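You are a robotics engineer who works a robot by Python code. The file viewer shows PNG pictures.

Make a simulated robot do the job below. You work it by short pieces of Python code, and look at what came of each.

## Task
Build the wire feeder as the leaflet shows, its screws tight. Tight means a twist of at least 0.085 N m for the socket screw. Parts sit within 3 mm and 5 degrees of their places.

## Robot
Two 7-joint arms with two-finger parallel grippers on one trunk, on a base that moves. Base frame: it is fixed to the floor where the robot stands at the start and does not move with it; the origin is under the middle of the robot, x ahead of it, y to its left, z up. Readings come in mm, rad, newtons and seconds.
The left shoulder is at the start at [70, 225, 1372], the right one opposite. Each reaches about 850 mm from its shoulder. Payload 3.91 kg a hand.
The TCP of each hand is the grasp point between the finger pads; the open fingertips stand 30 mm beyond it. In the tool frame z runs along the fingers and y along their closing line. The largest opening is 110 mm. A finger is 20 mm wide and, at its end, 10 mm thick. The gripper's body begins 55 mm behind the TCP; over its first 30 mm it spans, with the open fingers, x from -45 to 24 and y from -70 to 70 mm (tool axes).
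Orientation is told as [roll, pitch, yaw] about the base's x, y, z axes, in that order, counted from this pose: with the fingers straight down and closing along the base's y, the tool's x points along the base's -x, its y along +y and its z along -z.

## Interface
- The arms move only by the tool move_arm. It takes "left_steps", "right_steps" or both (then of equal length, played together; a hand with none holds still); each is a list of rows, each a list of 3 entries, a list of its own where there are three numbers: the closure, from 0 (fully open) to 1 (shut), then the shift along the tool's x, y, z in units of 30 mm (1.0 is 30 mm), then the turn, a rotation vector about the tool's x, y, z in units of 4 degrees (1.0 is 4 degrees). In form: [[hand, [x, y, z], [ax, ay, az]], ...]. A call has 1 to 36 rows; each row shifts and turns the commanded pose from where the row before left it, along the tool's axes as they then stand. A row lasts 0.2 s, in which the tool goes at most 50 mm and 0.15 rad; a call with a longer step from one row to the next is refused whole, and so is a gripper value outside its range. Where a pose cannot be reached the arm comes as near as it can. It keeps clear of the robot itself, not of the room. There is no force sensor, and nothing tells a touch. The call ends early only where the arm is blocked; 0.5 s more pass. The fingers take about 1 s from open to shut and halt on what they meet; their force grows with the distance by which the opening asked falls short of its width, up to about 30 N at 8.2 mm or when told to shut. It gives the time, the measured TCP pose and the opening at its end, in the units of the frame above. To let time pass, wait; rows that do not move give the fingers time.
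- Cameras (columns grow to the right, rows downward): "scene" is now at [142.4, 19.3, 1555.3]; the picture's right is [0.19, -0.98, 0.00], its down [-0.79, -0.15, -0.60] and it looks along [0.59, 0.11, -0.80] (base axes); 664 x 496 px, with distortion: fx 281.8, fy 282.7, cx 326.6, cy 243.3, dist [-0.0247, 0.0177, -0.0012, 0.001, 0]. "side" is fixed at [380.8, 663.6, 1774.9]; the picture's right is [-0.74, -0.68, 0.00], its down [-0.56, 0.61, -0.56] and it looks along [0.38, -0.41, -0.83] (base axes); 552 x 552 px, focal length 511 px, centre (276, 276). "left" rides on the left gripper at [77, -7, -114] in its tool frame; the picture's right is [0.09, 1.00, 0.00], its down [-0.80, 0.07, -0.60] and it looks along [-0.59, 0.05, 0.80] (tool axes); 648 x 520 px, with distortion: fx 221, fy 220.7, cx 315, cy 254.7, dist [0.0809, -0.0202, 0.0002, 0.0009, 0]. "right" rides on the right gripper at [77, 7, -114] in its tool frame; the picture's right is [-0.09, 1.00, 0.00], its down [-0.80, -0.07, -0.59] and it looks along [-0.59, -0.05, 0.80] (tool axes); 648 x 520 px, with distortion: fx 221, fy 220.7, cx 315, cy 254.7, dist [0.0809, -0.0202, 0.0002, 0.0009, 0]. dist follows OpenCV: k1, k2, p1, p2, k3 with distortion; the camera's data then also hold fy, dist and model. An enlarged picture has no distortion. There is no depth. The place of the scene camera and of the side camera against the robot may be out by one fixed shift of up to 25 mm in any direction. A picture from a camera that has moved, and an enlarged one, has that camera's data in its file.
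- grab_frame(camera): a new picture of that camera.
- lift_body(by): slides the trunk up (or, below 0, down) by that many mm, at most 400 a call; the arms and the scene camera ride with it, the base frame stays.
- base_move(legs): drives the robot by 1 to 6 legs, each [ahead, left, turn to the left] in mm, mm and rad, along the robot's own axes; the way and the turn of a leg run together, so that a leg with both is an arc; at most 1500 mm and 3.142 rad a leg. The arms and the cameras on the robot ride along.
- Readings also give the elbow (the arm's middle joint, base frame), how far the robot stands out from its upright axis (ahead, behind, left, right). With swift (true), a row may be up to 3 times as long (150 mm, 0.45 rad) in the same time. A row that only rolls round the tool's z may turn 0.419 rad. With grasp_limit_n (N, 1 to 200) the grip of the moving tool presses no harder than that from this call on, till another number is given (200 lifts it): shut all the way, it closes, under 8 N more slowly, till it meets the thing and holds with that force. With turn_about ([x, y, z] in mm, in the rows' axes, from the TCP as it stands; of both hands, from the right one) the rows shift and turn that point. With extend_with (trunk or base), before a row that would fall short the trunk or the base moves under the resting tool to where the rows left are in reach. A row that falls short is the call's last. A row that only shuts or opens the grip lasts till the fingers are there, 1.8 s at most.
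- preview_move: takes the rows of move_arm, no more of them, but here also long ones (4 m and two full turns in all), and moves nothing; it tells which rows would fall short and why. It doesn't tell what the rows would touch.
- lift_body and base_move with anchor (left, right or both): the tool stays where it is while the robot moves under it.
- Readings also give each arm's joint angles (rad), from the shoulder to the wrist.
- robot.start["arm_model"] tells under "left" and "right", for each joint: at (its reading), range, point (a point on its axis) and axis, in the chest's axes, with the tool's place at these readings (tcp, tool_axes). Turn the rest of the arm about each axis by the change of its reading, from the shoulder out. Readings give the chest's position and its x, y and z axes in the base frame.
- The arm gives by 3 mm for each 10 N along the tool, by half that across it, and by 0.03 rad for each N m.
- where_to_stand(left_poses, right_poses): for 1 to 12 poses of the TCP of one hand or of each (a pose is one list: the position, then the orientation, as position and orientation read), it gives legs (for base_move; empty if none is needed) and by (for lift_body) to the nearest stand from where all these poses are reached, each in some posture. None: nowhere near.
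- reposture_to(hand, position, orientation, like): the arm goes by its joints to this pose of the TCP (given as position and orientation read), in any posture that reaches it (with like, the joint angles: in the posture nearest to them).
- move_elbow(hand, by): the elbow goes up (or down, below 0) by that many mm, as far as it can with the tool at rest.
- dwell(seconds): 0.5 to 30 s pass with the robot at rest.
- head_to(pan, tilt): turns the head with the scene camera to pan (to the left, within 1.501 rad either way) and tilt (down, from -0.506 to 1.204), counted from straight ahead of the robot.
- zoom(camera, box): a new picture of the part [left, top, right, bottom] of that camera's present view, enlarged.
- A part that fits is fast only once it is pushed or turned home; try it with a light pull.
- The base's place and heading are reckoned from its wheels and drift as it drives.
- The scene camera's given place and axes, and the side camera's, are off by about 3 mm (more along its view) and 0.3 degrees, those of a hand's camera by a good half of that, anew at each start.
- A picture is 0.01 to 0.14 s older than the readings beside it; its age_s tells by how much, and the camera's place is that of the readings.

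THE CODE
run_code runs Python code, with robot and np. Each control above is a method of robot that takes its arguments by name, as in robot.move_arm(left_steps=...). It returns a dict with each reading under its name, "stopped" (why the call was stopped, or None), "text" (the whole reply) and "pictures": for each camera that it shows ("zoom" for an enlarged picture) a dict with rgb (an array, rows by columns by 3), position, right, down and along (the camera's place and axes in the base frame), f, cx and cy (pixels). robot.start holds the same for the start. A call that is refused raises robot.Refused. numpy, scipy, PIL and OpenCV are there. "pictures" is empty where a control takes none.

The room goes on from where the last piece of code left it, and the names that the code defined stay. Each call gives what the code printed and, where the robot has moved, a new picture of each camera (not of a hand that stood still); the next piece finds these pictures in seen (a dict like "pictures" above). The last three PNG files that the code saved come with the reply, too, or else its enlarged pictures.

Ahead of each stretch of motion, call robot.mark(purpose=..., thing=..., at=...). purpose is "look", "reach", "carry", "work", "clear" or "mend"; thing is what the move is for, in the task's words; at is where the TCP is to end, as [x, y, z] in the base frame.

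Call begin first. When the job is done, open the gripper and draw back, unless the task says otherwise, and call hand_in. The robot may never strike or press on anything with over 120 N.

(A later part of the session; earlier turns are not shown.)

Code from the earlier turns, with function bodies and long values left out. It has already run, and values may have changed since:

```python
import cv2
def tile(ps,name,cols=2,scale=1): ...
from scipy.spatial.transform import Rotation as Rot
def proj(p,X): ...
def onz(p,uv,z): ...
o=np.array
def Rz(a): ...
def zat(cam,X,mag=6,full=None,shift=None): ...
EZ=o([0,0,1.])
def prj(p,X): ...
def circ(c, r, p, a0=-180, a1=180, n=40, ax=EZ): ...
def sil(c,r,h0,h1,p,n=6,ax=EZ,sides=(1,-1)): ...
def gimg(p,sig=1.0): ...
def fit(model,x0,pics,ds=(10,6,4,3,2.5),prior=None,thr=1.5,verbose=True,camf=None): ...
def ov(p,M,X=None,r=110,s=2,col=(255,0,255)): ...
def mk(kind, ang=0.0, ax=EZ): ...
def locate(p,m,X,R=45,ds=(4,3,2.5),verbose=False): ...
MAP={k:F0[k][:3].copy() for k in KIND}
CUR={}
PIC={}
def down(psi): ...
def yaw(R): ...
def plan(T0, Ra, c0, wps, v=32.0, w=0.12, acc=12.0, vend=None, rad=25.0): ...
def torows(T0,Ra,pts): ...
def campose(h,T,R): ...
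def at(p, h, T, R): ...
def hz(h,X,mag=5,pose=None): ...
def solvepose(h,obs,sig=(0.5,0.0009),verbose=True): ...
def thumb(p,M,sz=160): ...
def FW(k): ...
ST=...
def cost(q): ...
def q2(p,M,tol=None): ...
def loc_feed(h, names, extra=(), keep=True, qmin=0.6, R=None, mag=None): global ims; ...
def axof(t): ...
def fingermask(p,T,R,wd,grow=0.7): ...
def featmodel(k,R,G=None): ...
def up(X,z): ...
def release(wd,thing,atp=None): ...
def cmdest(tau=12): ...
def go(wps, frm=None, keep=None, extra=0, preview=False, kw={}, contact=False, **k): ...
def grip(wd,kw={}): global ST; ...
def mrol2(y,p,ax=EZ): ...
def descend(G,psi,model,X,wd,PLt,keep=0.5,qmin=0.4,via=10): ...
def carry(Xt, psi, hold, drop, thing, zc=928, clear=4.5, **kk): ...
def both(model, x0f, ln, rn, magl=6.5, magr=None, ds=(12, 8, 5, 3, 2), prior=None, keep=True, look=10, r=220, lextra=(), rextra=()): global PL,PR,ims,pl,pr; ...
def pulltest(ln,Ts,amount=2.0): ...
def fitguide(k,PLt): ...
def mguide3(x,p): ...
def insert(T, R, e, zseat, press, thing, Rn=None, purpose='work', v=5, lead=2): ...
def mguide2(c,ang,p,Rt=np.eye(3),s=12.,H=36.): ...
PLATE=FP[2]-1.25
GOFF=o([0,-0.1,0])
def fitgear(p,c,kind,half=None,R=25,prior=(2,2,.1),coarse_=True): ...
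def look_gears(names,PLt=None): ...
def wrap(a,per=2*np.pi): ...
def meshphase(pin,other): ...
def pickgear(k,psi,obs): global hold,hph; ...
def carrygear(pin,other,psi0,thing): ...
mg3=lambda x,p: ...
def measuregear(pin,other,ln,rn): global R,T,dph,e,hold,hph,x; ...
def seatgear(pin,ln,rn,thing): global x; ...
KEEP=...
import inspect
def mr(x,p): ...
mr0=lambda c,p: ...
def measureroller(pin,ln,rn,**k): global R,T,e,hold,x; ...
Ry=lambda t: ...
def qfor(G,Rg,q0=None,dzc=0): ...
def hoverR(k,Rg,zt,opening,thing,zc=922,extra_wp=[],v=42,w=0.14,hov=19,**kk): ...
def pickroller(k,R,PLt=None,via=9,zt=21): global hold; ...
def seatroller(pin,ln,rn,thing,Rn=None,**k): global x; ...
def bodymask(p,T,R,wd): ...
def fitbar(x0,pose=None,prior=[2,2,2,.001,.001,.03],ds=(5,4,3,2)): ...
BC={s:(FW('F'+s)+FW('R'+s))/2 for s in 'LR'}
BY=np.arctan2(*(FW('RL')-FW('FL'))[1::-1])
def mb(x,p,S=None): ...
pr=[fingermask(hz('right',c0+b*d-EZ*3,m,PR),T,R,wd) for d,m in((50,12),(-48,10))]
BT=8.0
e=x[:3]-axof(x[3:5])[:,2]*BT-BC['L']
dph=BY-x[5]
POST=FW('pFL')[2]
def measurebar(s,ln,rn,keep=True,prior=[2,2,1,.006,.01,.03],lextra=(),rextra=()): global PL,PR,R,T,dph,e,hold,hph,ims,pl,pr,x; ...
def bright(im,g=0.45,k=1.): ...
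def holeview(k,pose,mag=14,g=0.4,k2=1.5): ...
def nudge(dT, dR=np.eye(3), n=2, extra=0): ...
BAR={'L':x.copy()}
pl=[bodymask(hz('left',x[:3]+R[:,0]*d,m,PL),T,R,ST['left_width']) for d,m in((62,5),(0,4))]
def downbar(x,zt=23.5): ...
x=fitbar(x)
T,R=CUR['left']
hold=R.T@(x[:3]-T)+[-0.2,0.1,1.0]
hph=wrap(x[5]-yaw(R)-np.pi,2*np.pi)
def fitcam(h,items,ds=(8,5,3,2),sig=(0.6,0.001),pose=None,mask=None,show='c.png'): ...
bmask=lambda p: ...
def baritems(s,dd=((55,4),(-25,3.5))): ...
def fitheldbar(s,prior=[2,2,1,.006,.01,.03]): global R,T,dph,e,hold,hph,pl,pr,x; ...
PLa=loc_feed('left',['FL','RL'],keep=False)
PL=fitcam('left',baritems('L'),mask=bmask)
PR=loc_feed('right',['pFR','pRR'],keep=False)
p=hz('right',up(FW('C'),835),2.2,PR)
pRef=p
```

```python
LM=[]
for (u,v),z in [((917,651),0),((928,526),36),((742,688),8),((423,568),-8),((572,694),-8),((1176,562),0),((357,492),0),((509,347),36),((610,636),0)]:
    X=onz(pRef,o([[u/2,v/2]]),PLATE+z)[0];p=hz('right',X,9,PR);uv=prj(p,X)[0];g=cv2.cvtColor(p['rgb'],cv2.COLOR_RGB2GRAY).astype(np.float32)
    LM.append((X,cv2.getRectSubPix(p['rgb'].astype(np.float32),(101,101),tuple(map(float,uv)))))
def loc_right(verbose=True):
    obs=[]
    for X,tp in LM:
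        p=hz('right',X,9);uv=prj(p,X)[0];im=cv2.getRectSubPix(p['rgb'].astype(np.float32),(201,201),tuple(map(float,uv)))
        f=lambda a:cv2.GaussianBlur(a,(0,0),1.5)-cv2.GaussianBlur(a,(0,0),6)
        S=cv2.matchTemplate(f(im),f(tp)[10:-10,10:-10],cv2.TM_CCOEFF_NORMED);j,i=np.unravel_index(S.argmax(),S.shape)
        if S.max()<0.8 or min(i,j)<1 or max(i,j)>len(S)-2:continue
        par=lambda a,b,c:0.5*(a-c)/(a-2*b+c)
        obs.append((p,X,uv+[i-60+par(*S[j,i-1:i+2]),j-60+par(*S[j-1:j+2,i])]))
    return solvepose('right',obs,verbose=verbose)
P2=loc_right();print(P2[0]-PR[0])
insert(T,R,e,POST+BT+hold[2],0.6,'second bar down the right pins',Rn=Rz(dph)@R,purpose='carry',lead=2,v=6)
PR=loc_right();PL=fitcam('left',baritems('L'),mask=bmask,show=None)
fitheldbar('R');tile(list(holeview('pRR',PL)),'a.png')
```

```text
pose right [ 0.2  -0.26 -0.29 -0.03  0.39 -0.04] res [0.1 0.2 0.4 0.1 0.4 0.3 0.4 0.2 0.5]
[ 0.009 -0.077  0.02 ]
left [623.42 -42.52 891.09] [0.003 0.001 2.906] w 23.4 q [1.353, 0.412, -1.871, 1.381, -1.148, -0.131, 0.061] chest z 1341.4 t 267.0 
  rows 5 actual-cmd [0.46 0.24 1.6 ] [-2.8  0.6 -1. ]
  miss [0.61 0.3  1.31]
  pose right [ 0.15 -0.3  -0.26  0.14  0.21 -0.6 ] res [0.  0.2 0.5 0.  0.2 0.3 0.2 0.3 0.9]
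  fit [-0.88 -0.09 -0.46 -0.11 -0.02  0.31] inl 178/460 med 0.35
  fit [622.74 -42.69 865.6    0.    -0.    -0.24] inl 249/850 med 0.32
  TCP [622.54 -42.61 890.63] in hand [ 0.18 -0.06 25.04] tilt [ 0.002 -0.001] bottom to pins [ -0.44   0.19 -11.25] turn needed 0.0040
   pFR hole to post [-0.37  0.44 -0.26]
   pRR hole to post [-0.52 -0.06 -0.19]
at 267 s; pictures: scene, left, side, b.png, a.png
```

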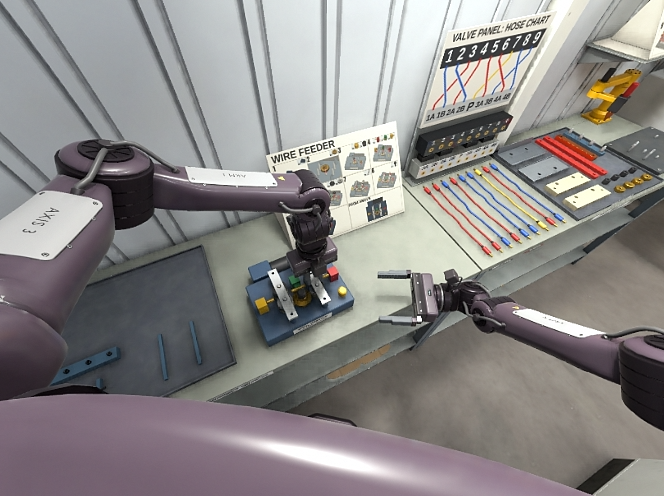

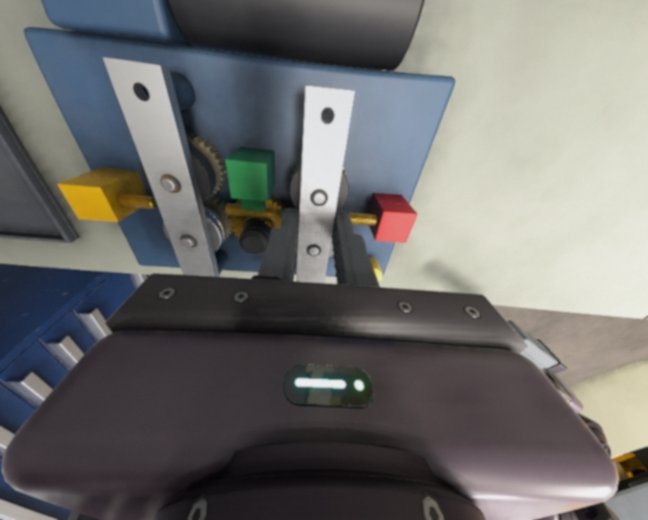

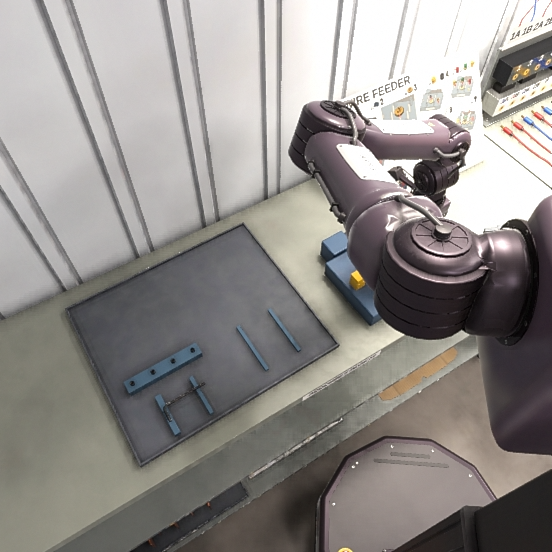

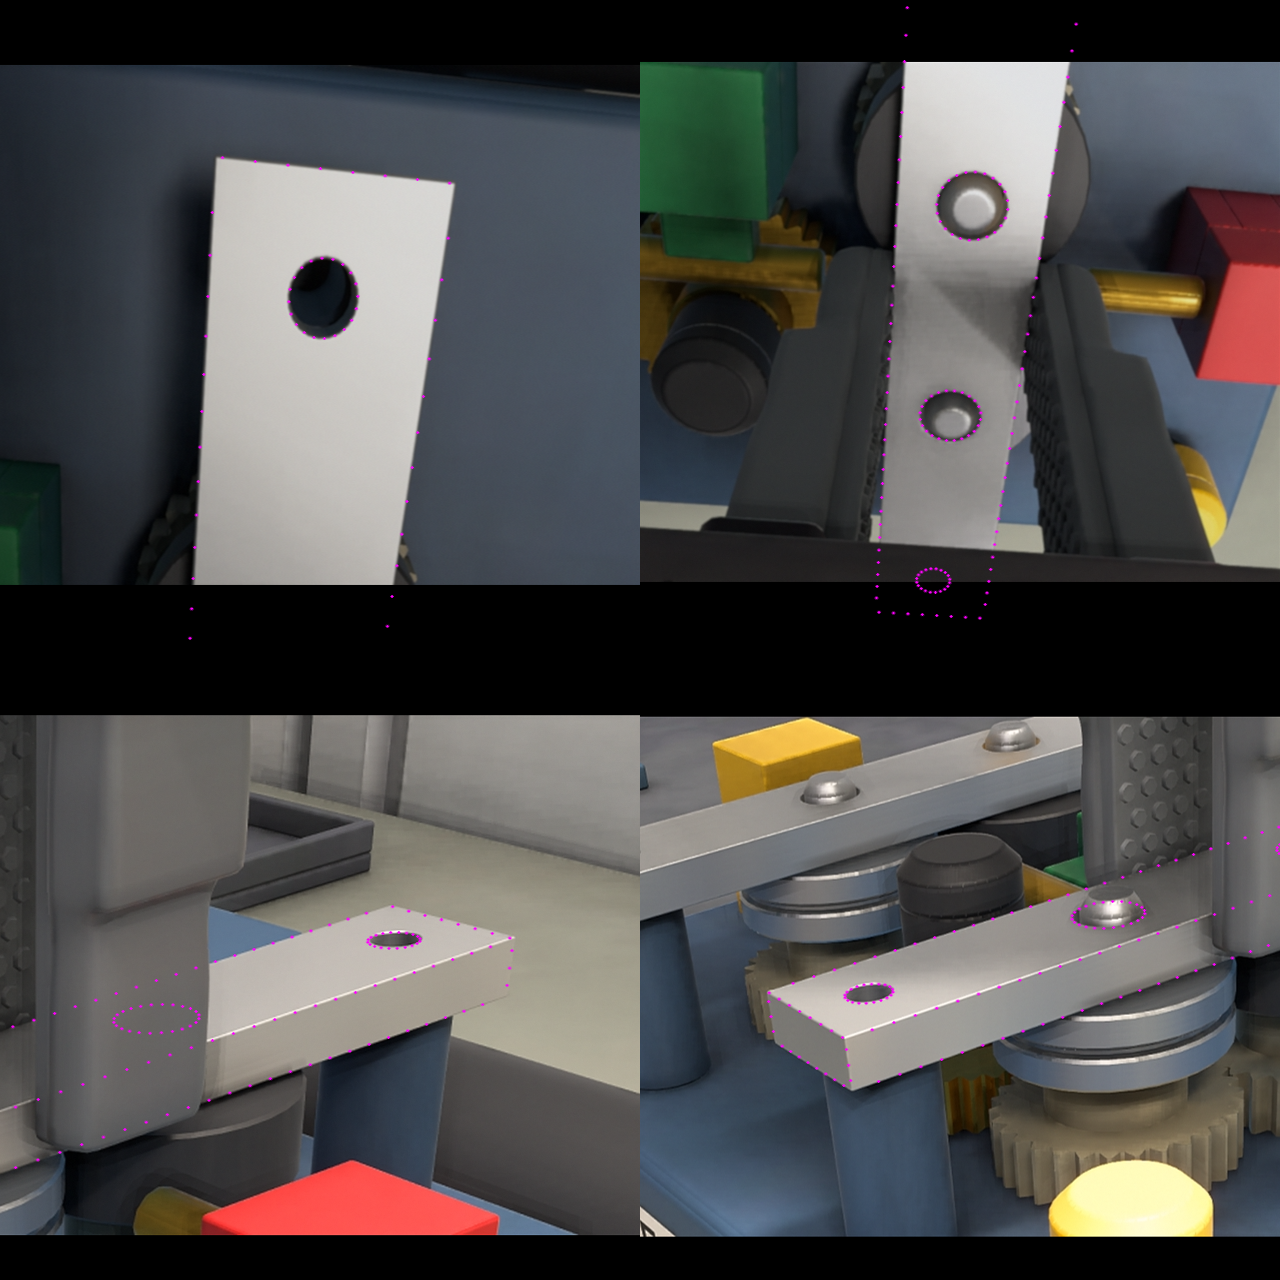

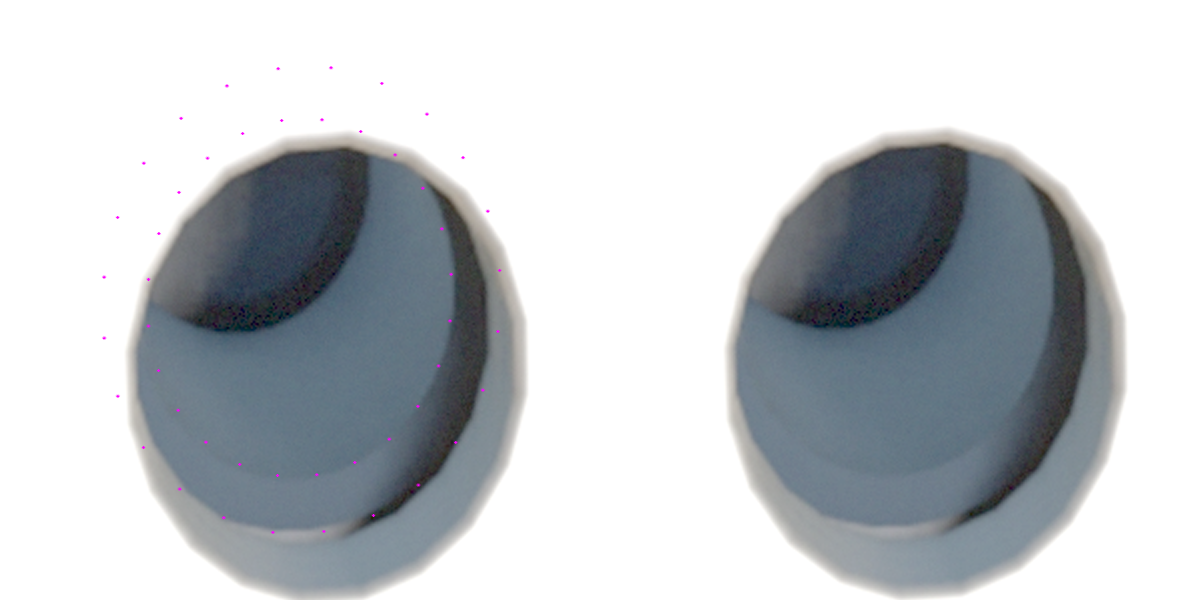

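```python
dT=o([0.36,-0.15,0.7]);robot.mark(purpose='carry',thing='second bar: small holes onto the posts',at=(T+dT*[1,1,0]).tolist())
nudge(dT,Rz(0.003),n=1,extra=1)
PR=loc_right();PL=fitcam('left',baritems('L'),mask=bmask,show=None)
fitheldbar('R');tile(list(holeview('pRR',PL)),'b.png')
```

```text
left [623.72 -42.37 891.09] [0.003 0.001 2.906] w 23.4 q [1.353, 0.412, -1.871, 1.382, -1.15, -0.131, 0.061] chest z 1341.3 t 267.5 
  rows 2 actual-cmd [0.41 0.55 0.9 ] [-2.4  0.6 -4.1]
  pose right [ 0.19 -0.31 -0.32  0.17 -0.   -0.4 ] res [0.2 0.1 0.4 0.5 0.2 0.3 0.4 0.3 0.4]
  fit [-0.85 -0.14 -0.43 -0.09 -0.02  0.29] inl 184/460 med 0.34
  fit [623.07 -42.58 865.6    0.    -0.    -0.24] inl 249/850 med 0.33
  TCP [622.86 -42.5  890.66] in hand [ 0.18 -0.06 25.06] tilt [ 0.003 -0.001] bottom to pins [ -0.12   0.31 -11.25] turn needed 0.0042
   pFR hole to post [-0.04  0.57 -0.26]
   pRR hole to post [-0.19  0.06 -0.18]
at 268 s; pictures: scene, side, b.png
```

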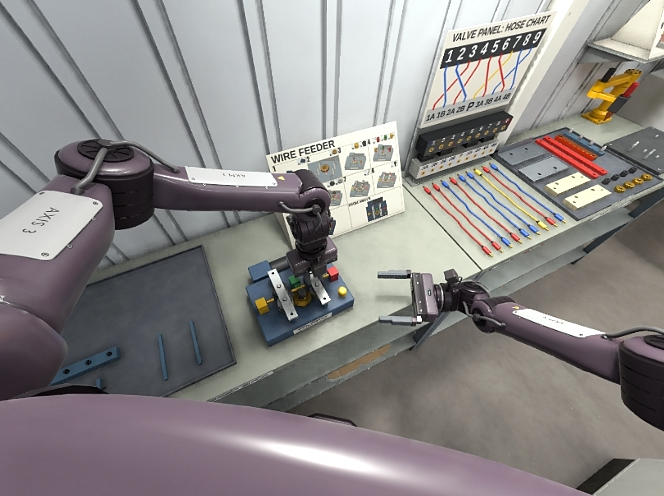

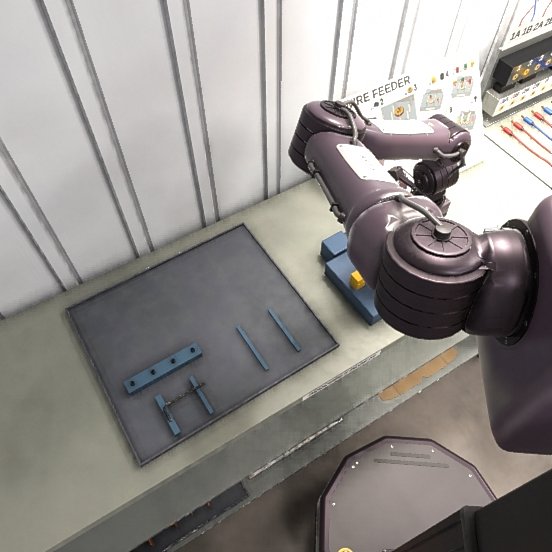

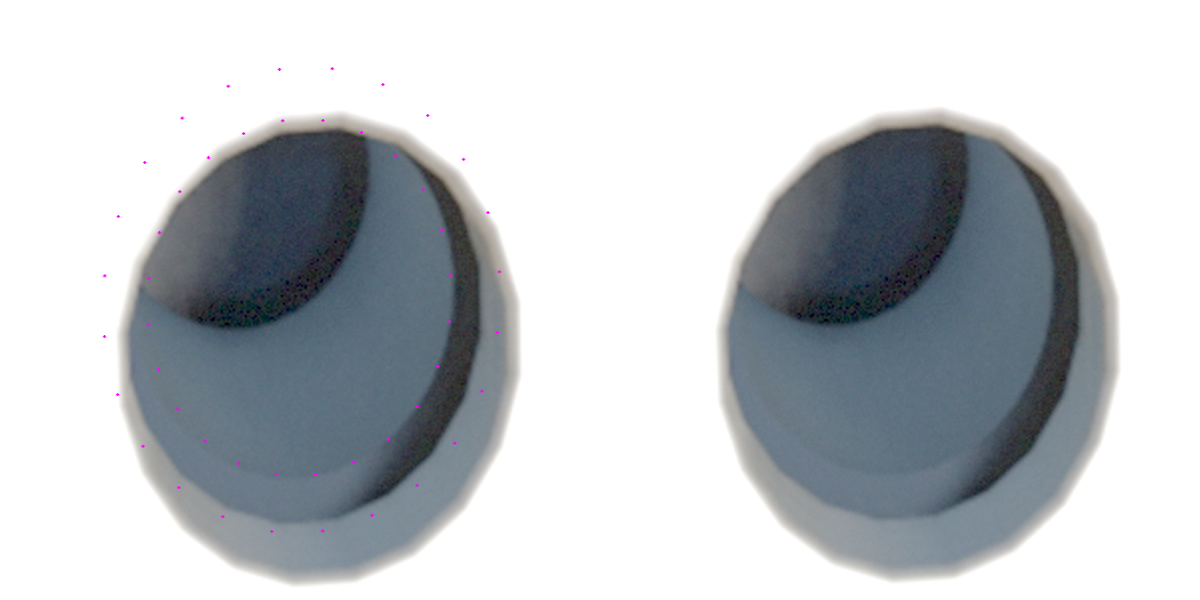

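```python
BAR['R']=x.copy()
for k in('pFL','pFR','pRL','pRR'):
    G=FW(k)+EZ*45
    for psi in(-3.37,):
        q,er=qfor(G,down(psi),ST['left_joint angles']);print(k,q,er,'psi range %.2f .. %.2f'%(psi+2.97-q[6],psi-2.97-q[6]))
for k in('scr1','scr4'):print(k,qfor(MAP[k]+EZ*25,down(-2.0),[1.126,1.41,-2.002,1.768,-0.717,-0.222,0.915]))
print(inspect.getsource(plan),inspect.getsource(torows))
print(KEEP.keys() if isinstance(KEEP,dict) else len(KEEP))
```

```text
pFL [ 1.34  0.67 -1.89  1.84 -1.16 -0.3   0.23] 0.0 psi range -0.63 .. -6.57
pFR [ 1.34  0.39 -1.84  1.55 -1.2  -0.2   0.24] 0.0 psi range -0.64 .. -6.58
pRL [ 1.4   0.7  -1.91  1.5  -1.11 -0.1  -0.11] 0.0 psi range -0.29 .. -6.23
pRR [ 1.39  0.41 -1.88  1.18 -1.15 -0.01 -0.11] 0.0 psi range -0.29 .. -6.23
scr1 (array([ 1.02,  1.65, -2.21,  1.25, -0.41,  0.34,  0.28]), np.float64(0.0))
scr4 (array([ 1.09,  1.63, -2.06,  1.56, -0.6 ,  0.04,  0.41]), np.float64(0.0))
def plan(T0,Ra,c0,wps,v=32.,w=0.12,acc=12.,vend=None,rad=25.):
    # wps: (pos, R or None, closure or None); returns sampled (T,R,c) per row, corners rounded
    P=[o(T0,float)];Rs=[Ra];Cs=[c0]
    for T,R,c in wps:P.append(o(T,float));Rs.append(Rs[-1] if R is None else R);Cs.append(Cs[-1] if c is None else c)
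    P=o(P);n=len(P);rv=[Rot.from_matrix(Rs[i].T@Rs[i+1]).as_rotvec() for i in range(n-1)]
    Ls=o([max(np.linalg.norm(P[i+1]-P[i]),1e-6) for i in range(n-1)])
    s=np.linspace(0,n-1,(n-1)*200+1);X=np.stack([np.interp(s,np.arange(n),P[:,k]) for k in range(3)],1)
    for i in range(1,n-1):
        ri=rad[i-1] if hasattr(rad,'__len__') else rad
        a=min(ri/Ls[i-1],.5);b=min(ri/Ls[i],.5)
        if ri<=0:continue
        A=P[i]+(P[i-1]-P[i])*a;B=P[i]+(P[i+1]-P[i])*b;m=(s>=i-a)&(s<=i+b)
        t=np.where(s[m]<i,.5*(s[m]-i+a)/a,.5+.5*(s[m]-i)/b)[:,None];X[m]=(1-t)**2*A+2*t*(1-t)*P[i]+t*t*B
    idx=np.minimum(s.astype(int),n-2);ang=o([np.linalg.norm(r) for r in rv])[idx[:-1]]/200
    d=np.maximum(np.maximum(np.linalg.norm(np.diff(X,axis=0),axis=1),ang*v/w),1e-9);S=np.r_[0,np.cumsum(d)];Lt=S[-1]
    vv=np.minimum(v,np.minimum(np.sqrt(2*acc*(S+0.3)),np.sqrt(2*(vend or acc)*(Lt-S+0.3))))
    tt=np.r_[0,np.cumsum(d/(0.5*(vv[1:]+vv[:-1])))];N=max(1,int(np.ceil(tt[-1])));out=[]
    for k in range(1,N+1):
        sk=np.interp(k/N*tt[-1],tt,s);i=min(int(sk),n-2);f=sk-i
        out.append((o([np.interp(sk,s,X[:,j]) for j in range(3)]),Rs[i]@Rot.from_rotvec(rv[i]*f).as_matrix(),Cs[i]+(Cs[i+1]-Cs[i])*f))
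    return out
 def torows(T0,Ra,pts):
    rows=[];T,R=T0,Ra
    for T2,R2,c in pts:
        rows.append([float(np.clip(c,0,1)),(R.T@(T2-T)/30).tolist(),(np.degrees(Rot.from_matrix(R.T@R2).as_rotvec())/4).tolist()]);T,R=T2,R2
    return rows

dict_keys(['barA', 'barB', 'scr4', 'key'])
at 268 s; pictures: none, as the robot has not moved
```

```python
release(30,'second bar on the right pins')
PR=loc_right();PL=fitcam('left',baritems('L'),mask=bmask,show=None);T,R=PL
def refitbar(s,PL,PR,left=True):
    x0=BAR[s];b=Rz(x0[5])[:,0];wd=ST['left_width'];T,R=PL
    pl=[bodymask(hz('left',x0[:3]+b*d,m,PL),T,R,wd) for d,m in((62,5),(0,4))] if left else []
    pr=[fingermask(hz('right',x0[:3]+b*d-EZ*3,np.linalg.norm(x0[:3]+b*d-PIC['right']['position'])/36,PR),T,R,wd) for d in(50,-48)]
    x=fit(mb,np.r_[x0[:3],0,0,x0[5]],pl+pr,ds=(8,5,3,2),prior=[1,1,.2,.0001,.0001,.02]);BAR[s]=x.copy()
    print('  bar',s,[(x[:3]+Rz(x[5])@o([d,0,-BT])-FW(k)).round(2) for k,d in(('pF'+s,-64),('pR'+s,64))])
refitbar('R',PL,PR)
Rg=down(-2.0)
hoverR('scr4',Rg,24.8,20,'socket screw',hov=15,zc=925)
T,R=CUR['left'];p=fingermask(hz('left',MAP['scr4'],10),T,R,ST['left_width']);m=mk('screw');X=locate(p,m,MAP['scr4'],40);print(X-MAP['scr4'],q2(p,m(X,p)))
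q=dict(p);q['rgb']=bright(p['rgb'],0.6,1.3)
tile([thumb(p,m(X,p),500),ov(q,m(X,p)[:1],X=X,r=125,s=2)],'a.png',2)
```

```text
left [623.18 -42.05 891.13] [-0.   -0.    2.91] w 30.1 q [1.353, 0.412, -1.869, 1.381, -1.154, -0.129, 0.065] chest z 1341.3 t 268.5 
  pose right [ 0.17 -0.29 -0.3  -0.09  0.3  -0.43] res [0.5 0.1 0.4 0.3 0.2 0.3 0.5 0.5 0.2]
  fit [ 0.08  0.   -0.4  -0.18 -0.29  0.52] inl 176/460 med 0.30
  fit [623.31 -42.21 865.45   0.    -0.    -0.23] inl 249/850 med 0.46
  bar R [array([ 0.09,  0.5 , -0.37]), array([ 0.14,  0.82, -0.37])]
left [810.93 447.64 849.69] [-0.006 -0.001 -1.999] w 20.2 q [1.138, 1.696, -2.026, 1.625, -0.686, 0.012, 0.386] chest z 1337.3 t 273.5 
  rows 20 actual-cmd [-0.19 -0.7   0.15] [1.7 5.3 0.6]
  miss [-0.22 -0.79  0.2 ]
[-0.159 -0.23   0.   ] 0.7857142857142857
at 274 s; pictures: scene, left, side, a.png
```

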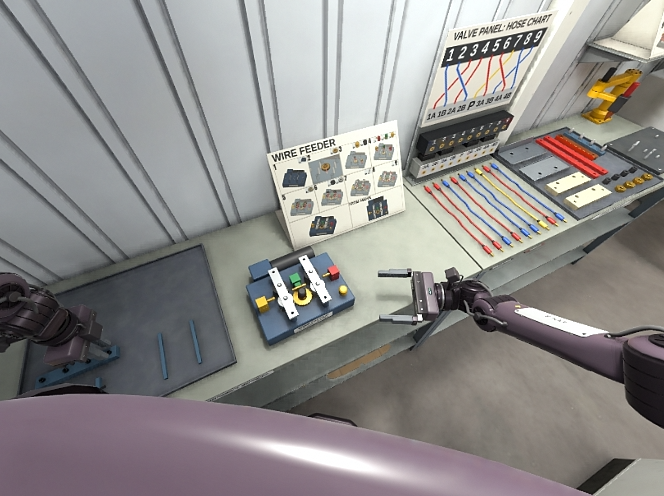

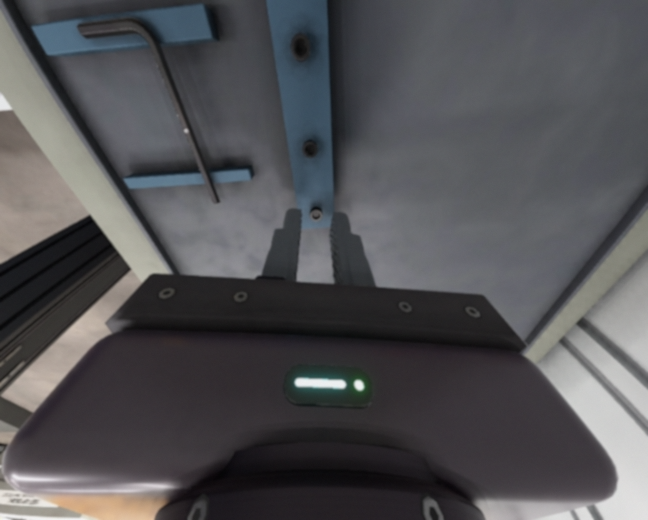

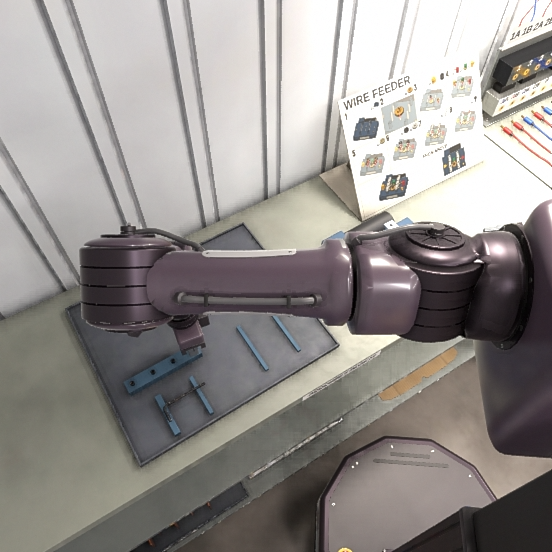

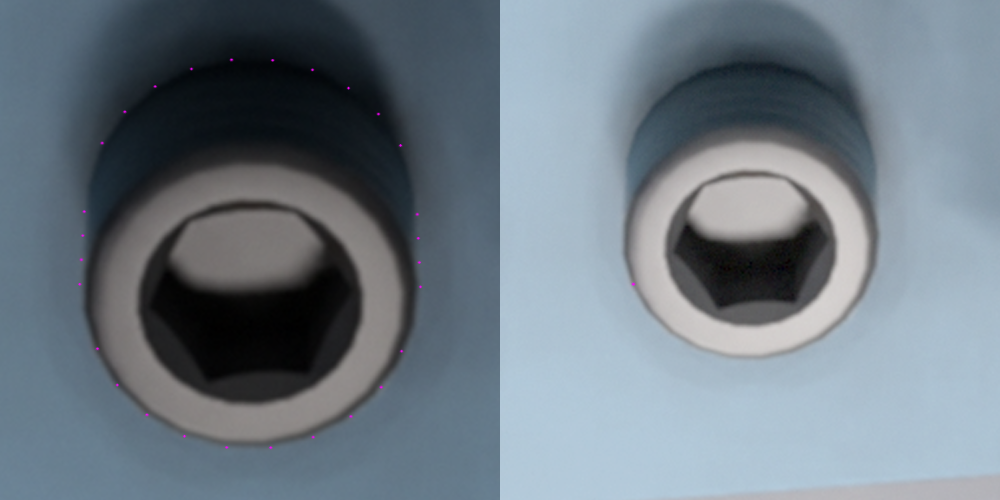

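```python
SH=o([4.45,3.15,4.88,5.8])
def mh(x,p,S=None):
    r1,r2,r3,h=SH if S is None else S
    c=o(x[:3],float);ax=axof(x[3:5])[:,2] if len(x)>3 else EZ
    return np.vstack([circ(c,r1,p,-100,100,20,ax),circ(c-ax*0.4,r3,p,100,260,16,ax),circ(c,r2,p,n=28,ax=ax),sil(c,r3,-h,-0.6,p,5,ax),circ(c-ax*h,r3,p,-70,70,14,ax)])
y=fit(lambda y,p:mh(np.r_[y[:2],MAP['scr4'][2]],p,y[2:]),np.r_[X[:2],SH],[p],ds=(6,4,3),prior=[2,2,.5,.5,.5,.5]);SH=y[2:].copy()
def seescrews(names):
    obs=[];out=[]
    for k in names:
        p=hz('left',MAP[k],8);X=locate(p,mh,MAP[k],30,ds=(4,3,2));q=q2(p,mh(X,p));out.append(thumb(p,mh(X,p),300));print('  ',k,(X-MAP[k]).round(2),'q %.2f'%q)
        if q>0.4:obs.append((p,MAP[k],prj(p,X)[0]))
    tile(out,'a.png',3);return obs
obs=seescrews(['scr4','scr3','scr2']);PLt=solvepose('left',obs)
```

```text
fit [810.94 448.3    4.38   3.23   4.82   6.19] inl 78/88 med 0.23
   scr4 [-0.14 -0.18  0.  ] q 0.86
   scr3 [-0.07 -0.26  0.  ] q 0.70
   scr2 [-0.09 -0.42  0.  ] q 0.78
  pose left [ 0.12  0.32  0.24  0.09 -0.03  0.18] res [0.4 0.3 0.5]
at 274 s; pictures: a.png
```

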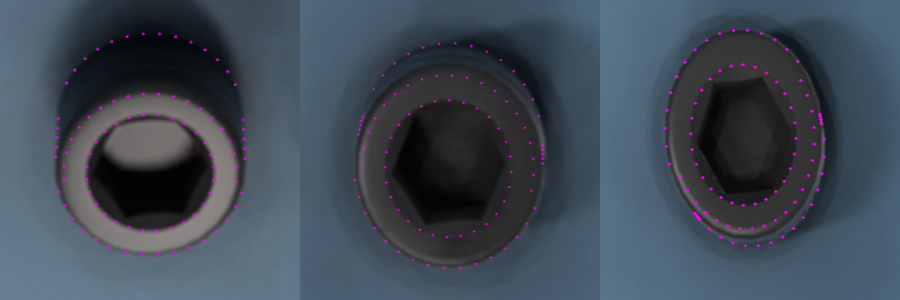

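```python
def pickscrew(k,Rg,obs,others=[]):
    global hold,hax
    PLt=solvepose('left',obs);p=hz('left',MAP[k],8,PLt);X=locate(p,mh,MAP[k],20,ds=(4,3,2))
    G=X-Rg@(o(GOFF)+[0,0,24.8])
    go([(G+EZ*7,Rg,None),(G,None,None)],frm=PLt,keep=0.6,v=8,acc=4,vend=2.5,rad=4)
    PL=solvepose('left',seescrews([k]+others));T,R=PL
    p=fingermask(hz('left',X,8,PL),T,R,ST['left_width']);X=locate(p,mh,X,20,ds=(4,3,2));e=R.T@(X-T);print('  before closing',e.round(2))
    assert np.abs(e[:2]).max()<2 and e[2]<26.3
    grip(0)
    PL=solvepose('left',seescrews(others)) if others else CUR['left'];T,R=PL
    p=fingermask(hz('left',X,9,PL),T,R,ST['left_width']);X=locate(p,mh,X,20,ds=(4,3,2));hold=R.T@(X-T);hax=R.T@EZ;print('  in hand',hold.round(2),'q %.2f'%q2(p,mh(X,p)))
    tile([thumb(p,mh(X,p),400),ov(p,mh(X,p)[:1],X=X,r=200,s=1)],'a.png',2)
pickscrew('scr4',Rg,obs,['scr3','scr2'])
```

```text
pose left [ 0.12  0.32  0.24  0.09 -0.03  0.18] res [0.4 0.3 0.5]
left [810.54 448.47 835.01] [ 0.001 -0.004 -2.   ] w 20.2 q [1.114, 1.656, -2.056, 1.59, -0.625, 0.023, 0.401] chest z 1337.3 t 274.6 
  rows 4 actual-cmd [-0.57 -0.23  0.64] [-2.7  3.4  0.1]
  miss [-0.57 -0.01  0.51]
   scr4 [-0.93  0.44  0.  ] q 0.85
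   scr3 [-0.87  0.34  0.  ] q 0.67
   scr2 [-0.92  0.13  0.  ] q 0.82
  pose left [ 0.92 -0.23  0.33  0.03 -0.09  0.04] res [0.6 0.3 0.5]
  before closing [ 0.17 -0.57 25.64]
left [811.43 447.81 835.59] [ 0.002  0.004 -2.   ] w 8.9 q [1.114, 1.655, -2.054, 1.595, -0.628, 0.01, 0.405] chest z 1337.3 t 275.6 
   scr3 [0.19 0.19 0.  ] q 0.57
   scr2 [0.16 0.12 0.  ] q 0.73
  pose left [-0.16 -0.15  0.11  0.01  0.01  0.01] res [0.2 0.1]
  in hand [ 0.41 -0.1  26.01] q 0.53
at 276 s; pictures: scene, left, side, a.png
```

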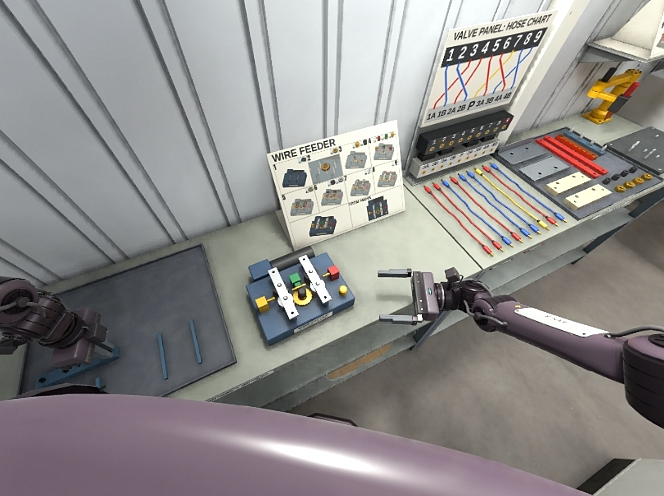

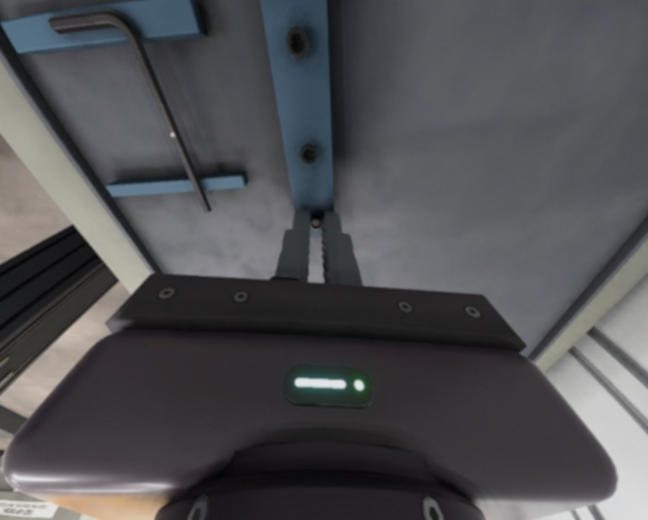

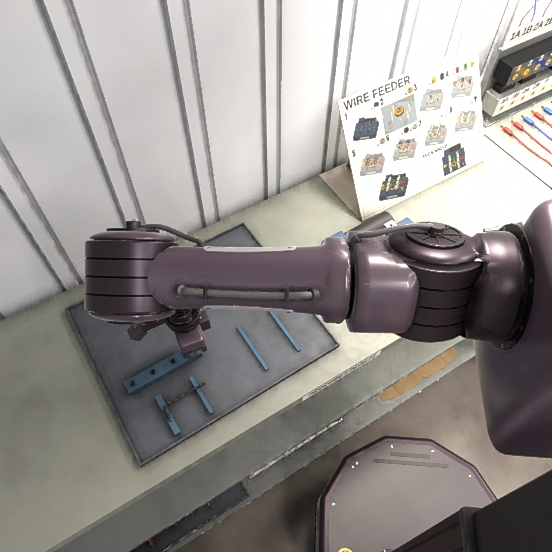

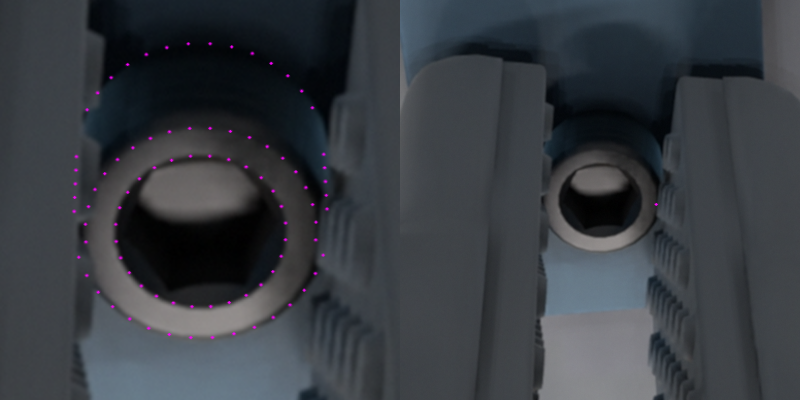

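```python
BTOP=POST+BT
carry(up(FW('pFR'),BTOP),-0.85,hold,24,'socket screw to the front right hole',zc=944,clear=3,v=42,w=0.14)
PR=loc_right();T,R=CUR['left']
c=T+R@hold
pr=hz('right',c-EZ*14,10,PR);pl=hz('left',c-EZ*12,6)
tile([pl,pr],'b.png')
```

```text
left [561.87 -28.15 917.64] [ 0.002 -0.    -0.848] w 8.3 q [1.36, 0.412, -1.791, 1.597, -1.271, -0.204, 2.793] chest z 1334.2 t 280.8 
  rows 21 actual-cmd [ 0.5   0.23 -0.9 ] [ 0.9 -1.5  1.6]
  miss [ 0.62  0.19 -1.19]
  pose right [-0.26 -0.17 -0.58  0.17  0.59  0.07] res [0.2 0.8 0.3 0.2 0.4 0.3 0.2 0.2 0.9]
at 281 s; pictures: scene, left, side, b.png
```

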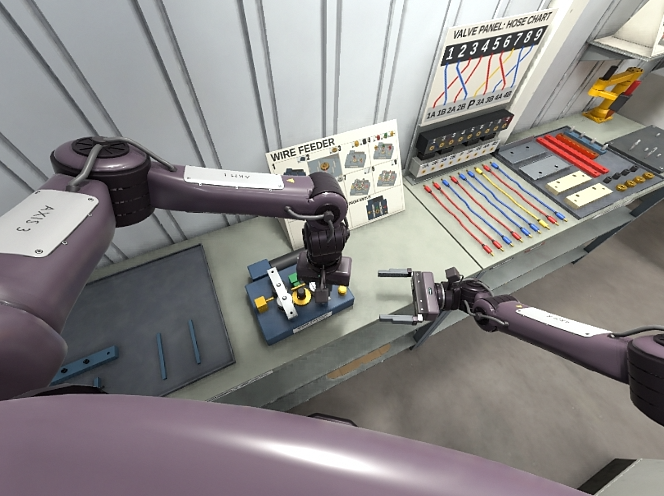

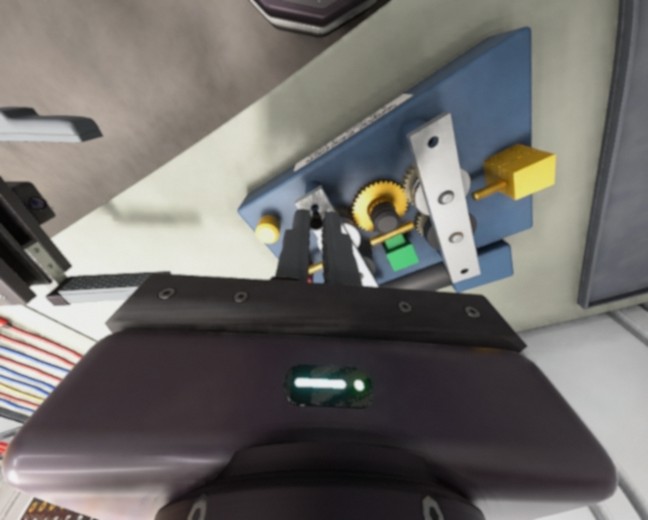

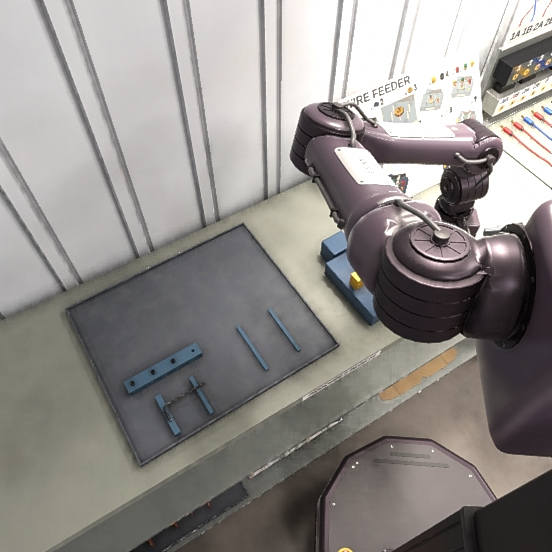

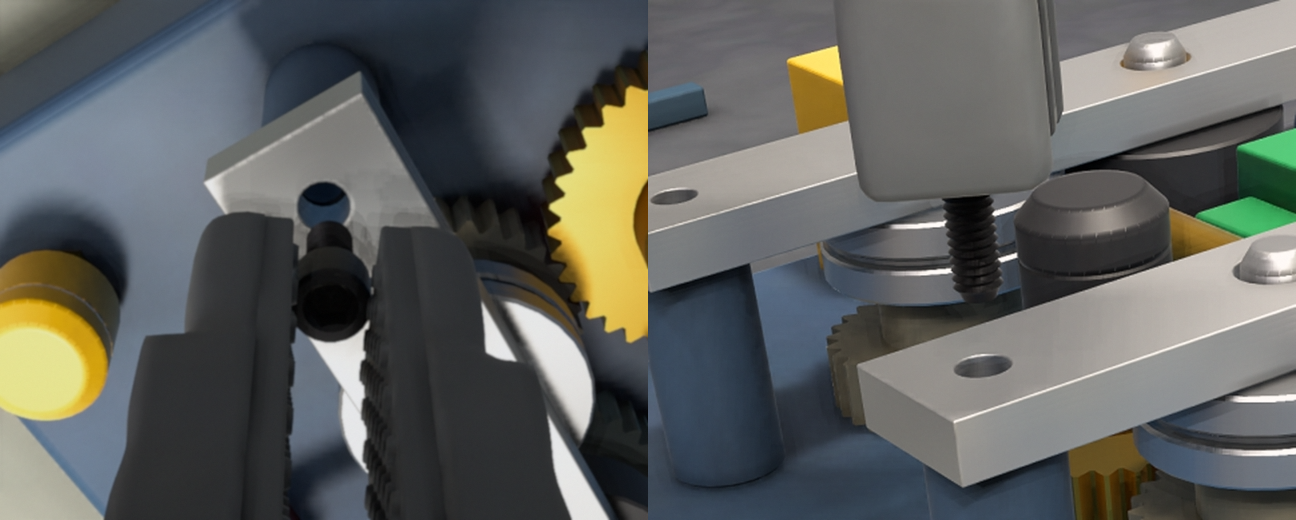

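```python
def leftitems(mag=3.5):
    T,R=CUR['left'];out=[]
    for s in 'LR':
        xb=BAR[s];b=Rz(xb[5])[:,0]
        for d in(-50,45):
            X=xb[:3]+b*d;uv=proj(PIC['left'],X)[0];t=R.T@(X-T)
            if 15<uv[0]<633 and 10<uv[1]<290:out.append(((lambda p,xb=xb:mb(xb,p)),X,mag))
    return out
PL=fitcam('left',leftitems(),mask=bmask);T,R=PL;c=T+R@hold
def ms(x,p,L=12,part='all'):
    c=o(x[:3],float);ax=axof(x[3:5])[:,2];t=c-ax*(6+L)
    sh_=np.vstack([sil(t,2.75,1.2,L-1,p,14,ax),circ(t,2.15,p,-60,60,8,ax)])
    return sh_ if part=='shank' else np.vstack([mh(x,p),sh_])
pr=hz('right',c-EZ*14,16,PR);pl=hz('left',c-EZ*8,12,PL)
q=dict(pl);q['rgb']=bright(pl['rgb'],0.55,1.5);q2_=dict(pr);q2_['rgb']=bright(pr['rgb'],0.7,1.2)
x0=np.r_[c,0,0];H=up(FW('pFR'),BTOP)
tile([ov(q,np.vstack([ms(x0,pl),circ(H,3.55,pl,n=20)]),X=c-EZ*9,r=260,s=1.3),ov(q2_,np.vstack([ms(x0,pr),circ(H,3.55,pr,n=20)]),X=c-EZ*14,r=260,s=1.3)],'b.png')
```

```text
fit [ 0.45  0.41  0.8   0.37 -0.28  0.16] inl 305/644 med 0.27
at 281 s; pictures: c.png, b.png
```

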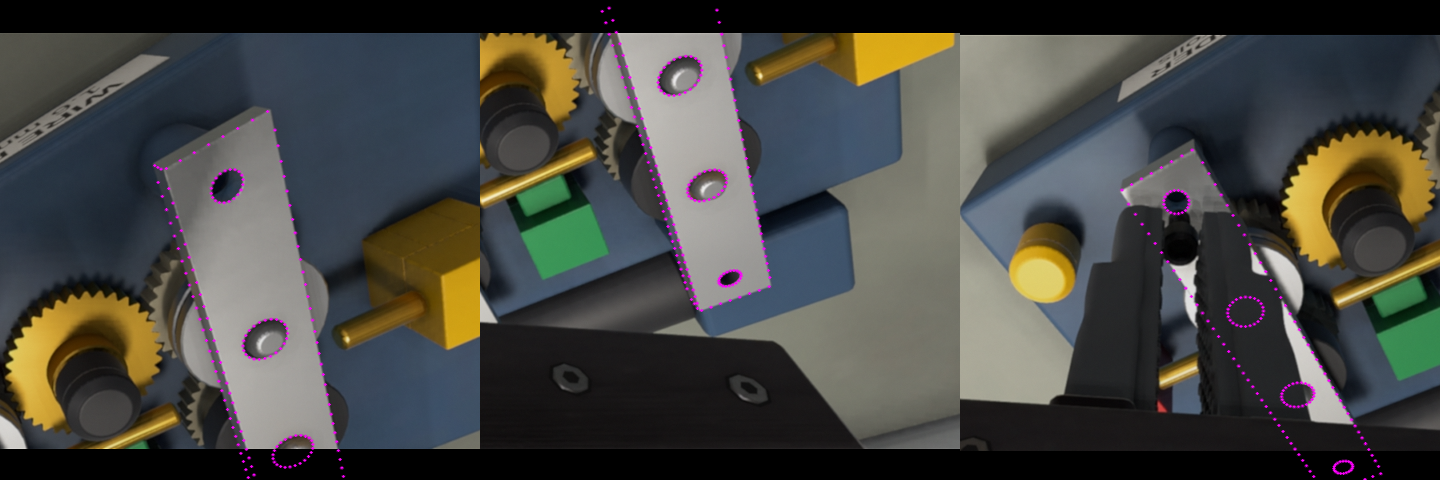

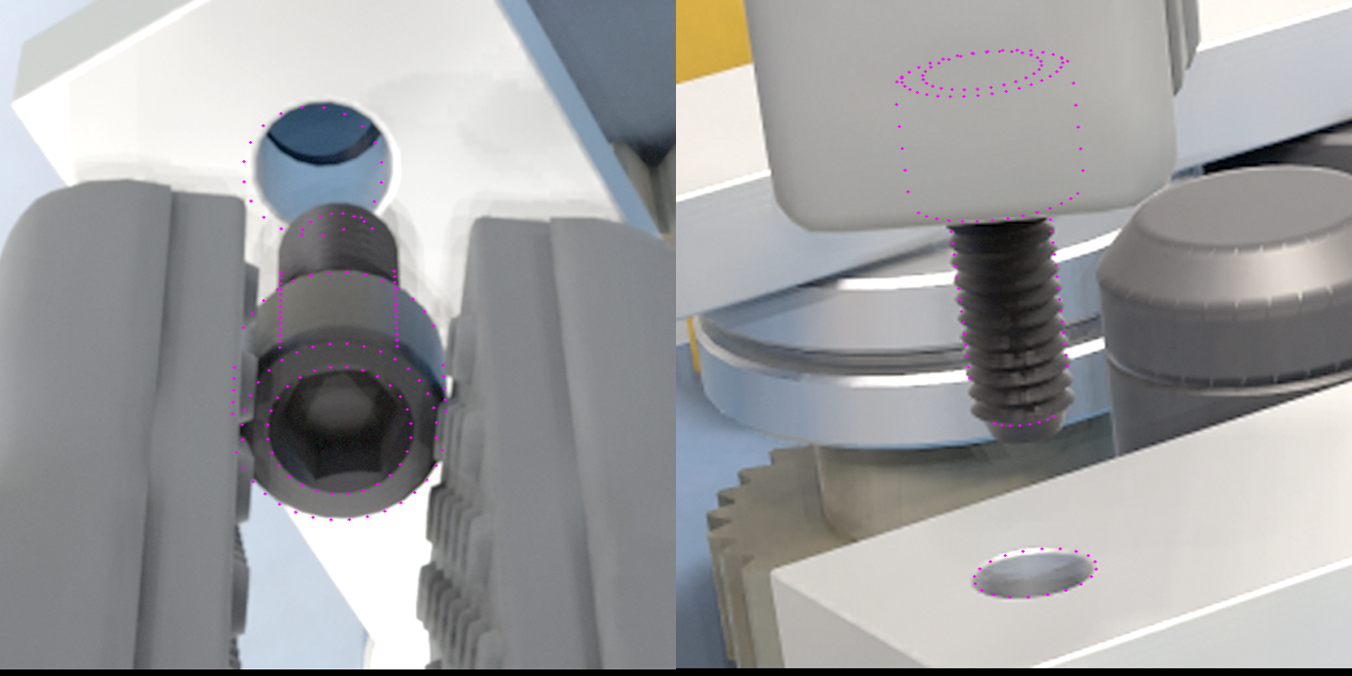

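```python
SL=13.0
def ms(x,p):
    c=o(x[:3],float);ax=axof(x[3:5])[:,2];t=c-ax*(6+SL);v=p['position']-c;steep=v[2]/np.linalg.norm(v)>0.6
    if steep:return np.vstack([mh(x,p),sil(t,2.88,1.4,4.5,p,5,ax),circ(t+ax*1.3,2.85,p,-75,75,16,ax)])
    return np.vstack([sil(t,2.7,1.5,SL-0.8,p,22,ax),circ(t,1.9,p,-55,55,10,ax),circ(c-ax*6,4.85,p,-80,80,16,ax),sil(c,4.9,-5.7,-0.7,p,5,ax)])
def fitheld(k,prior=[1.5,1.5,1,.02,.02]):
    global pl,pr,x,e,T,R,hold,hax
    T,R=PL;c=T+R@hold;wd=ST['left_width'];a=R@hax;x0=np.r_[c,-a[1],a[0]]
    pl=fingermask(hz('left',c-EZ*8,10,PL),T,R,max(wd,9.6),grow=0.3);pr=fingermask(hz('right',c-EZ*14,np.linalg.norm(c-PIC['right']['position'])/22,PR),T,R,wd)
    x=fit(ms,x0,[pl,pr],ds=(10,7,5,4),prior=prior,thr=1.0)
    ax=axof(x[3:5])[:,2];hold=R.T@(x[:3]-T);hax=R.T@ax;e=x[:3]-ax*(6+SL)-up(FW(k),BTOP)
    H=up(FW(k),BTOP);out=[]
    for p,dd,g in((pl,9,.55),(pr,14,.7)):
        q=dict(p);q['rgb']=bright(p['rgb'],g,1.3);out.append(ov(q,np.vstack([ms(x,p),circ(H,3.55,p,n=20)]),X=c-EZ*dd,r=240,s=1.3))
    tile(out,'b.png');print('  TCP',T.round(2),'in hand',hold.round(2),'lean',x[3:5].round(3),'tip to bore (z: to bar top)',e.round(2))
fitheld('pFR')
```

```text
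fit [562.   -27.36 892.33  -0.01  -0.  ] inl 100/194 med 0.56
  TCP [562.32 -27.74 918.45] in hand [ 0.51 -0.05 26.12] lean [-0.008 -0.003] tip to bore (z: to bar top) [1.16 0.59 7.51]
at 281 s; pictures: b.png
```

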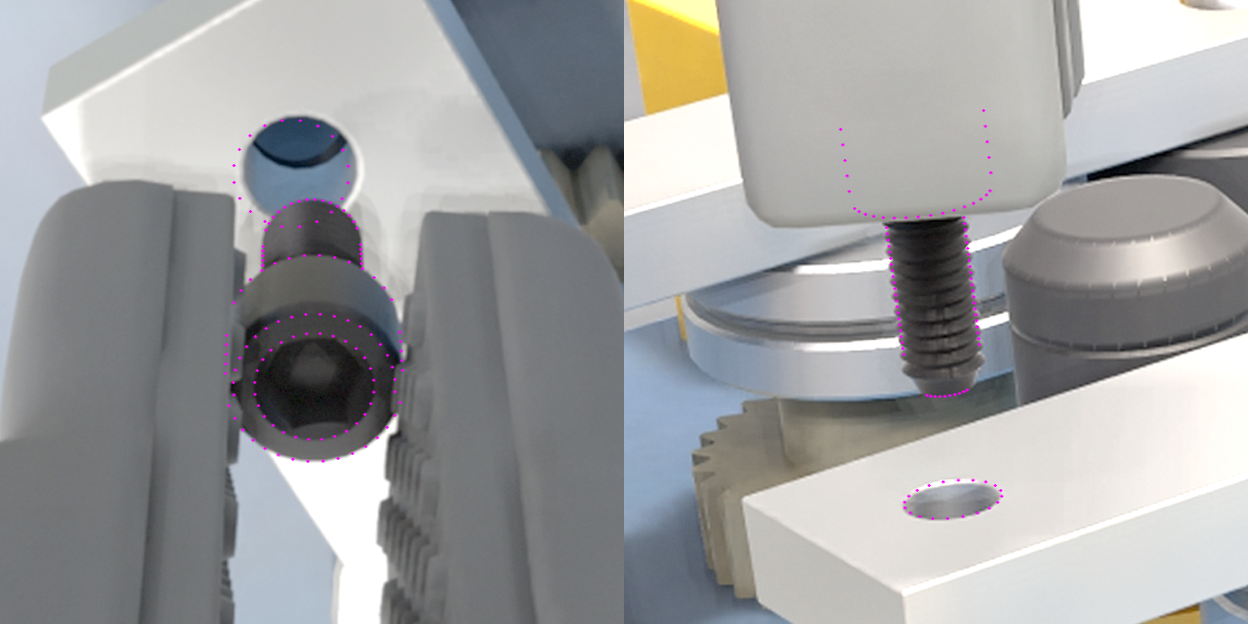

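```python
def holeoff(k):
    xb=BAR[k[2]];return (xb[:3]+Rz(xb[5])@o([64 if k[1]=='R' else -64,0,0])-FW(k))*[1,1,0]
def lowerscrew(k,depth,thing):
    e2=e-holeoff(k)*0.4;T1=T-e2*[1,1,0];zs=T[2]-e[2]-BT-depth
    robot.mark(purpose='carry',thing=thing,at=up(T1,zs).tolist())
    return go([(T1-EZ*max(e[2]-2.0,0.3),down(yaw(R)),None),(up(T1,zs),None,None)],frm=(T,R),keep=0.7,v=4.5,acc=2.5,rad=1,contact=True,extra=1)
def fitin(k,prior=[.7,.7,1.5,.01,.01]):
    # the screw in its hole: the head in the left picture, the shank over the bar in the right one
    global PL,PR,pl,pr,x,T,R,hold,hax
    PR=loc_right(False);PL=fitcam('left',leftitems(),mask=bmask,show=None);T,R=PL;wd=ST['left_width'];c=T+R@hold
    def m(x,p):
        c=o(x[:3]);ax=axof(x[3:5])[:,2];v=p['position']-c
        if v[2]/np.linalg.norm(v)>0.6:return mh(x,p)
        return np.vstack([circ(c-ax*6,4.85,p,-80,80,16,ax),sil(c,4.9,-5.7,-0.7,p,5,ax),circ(c,4.5,p,100,260,12,ax),sil(c,2.7,-max(c[2]-BTOP,7.6),-7.5,p,6,ax)])
    pl=fingermask(hz('left',c-EZ*4,10,PL),T,R,max(wd,9.6),grow=0.3);pr=fingermask(hz('right',c-EZ*7,np.linalg.norm(c-PIC['right']['position'])/22,PR),T,R,wd)
    x=fit(m,np.r_[c,0,0],[pl,pr],ds=(10,7,5,4),prior=prior,thr=1.0);out=[]
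    for p,dd,g in((pl,4,.55),(pr,7,.7)):
        q=dict(p);q['rgb']=bright(p['rgb'],g,1.3);out.append(ov(q,m(x,p),X=c-EZ*dd,r=220,s=1.3))
    tile(out,'b.png');print('  TCP',T.round(2),'press %.2f'%(T[2]-cmdest()[0][2]),'head in hand',(R.T@(x[:3]-T)).round(2),'off bore',(x[:2]-FW(k)[:2]).round(2),'gap under head %.2f'%(x[2]-6-BTOP))
lowerscrew('pFR',2.5,'socket screw into the front right hole')
fitin('pFR')
```

```text
left [560.2  -27.76 903.96] [ 0.002 -0.002 -0.849] w 8.3 q [1.332, 0.4, -1.803, 1.567, -1.241, -0.223, 2.773] chest z 1333.3 t 282.1 
  rows 6 actual-cmd [-0.39  0.79  3.28] [ 1.1 -4.   0.5]
  miss [-1.    0.37  3.52]
  fit [ 0.15  0.74 -0.21  0.23  0.09  0.36] inl 278/674 med 0.32
  fit [560.06 -26.64 878.27   0.03  -0.02] inl 25/138 med 0.98
  TCP [560.34 -27.03 903.74] press 3.07 head in hand [ 0.52 -0.01 25.47] off bore [-0.84  1.46] gap under head 6.45
at 282 s; pictures: scene, left, side, b.png
```

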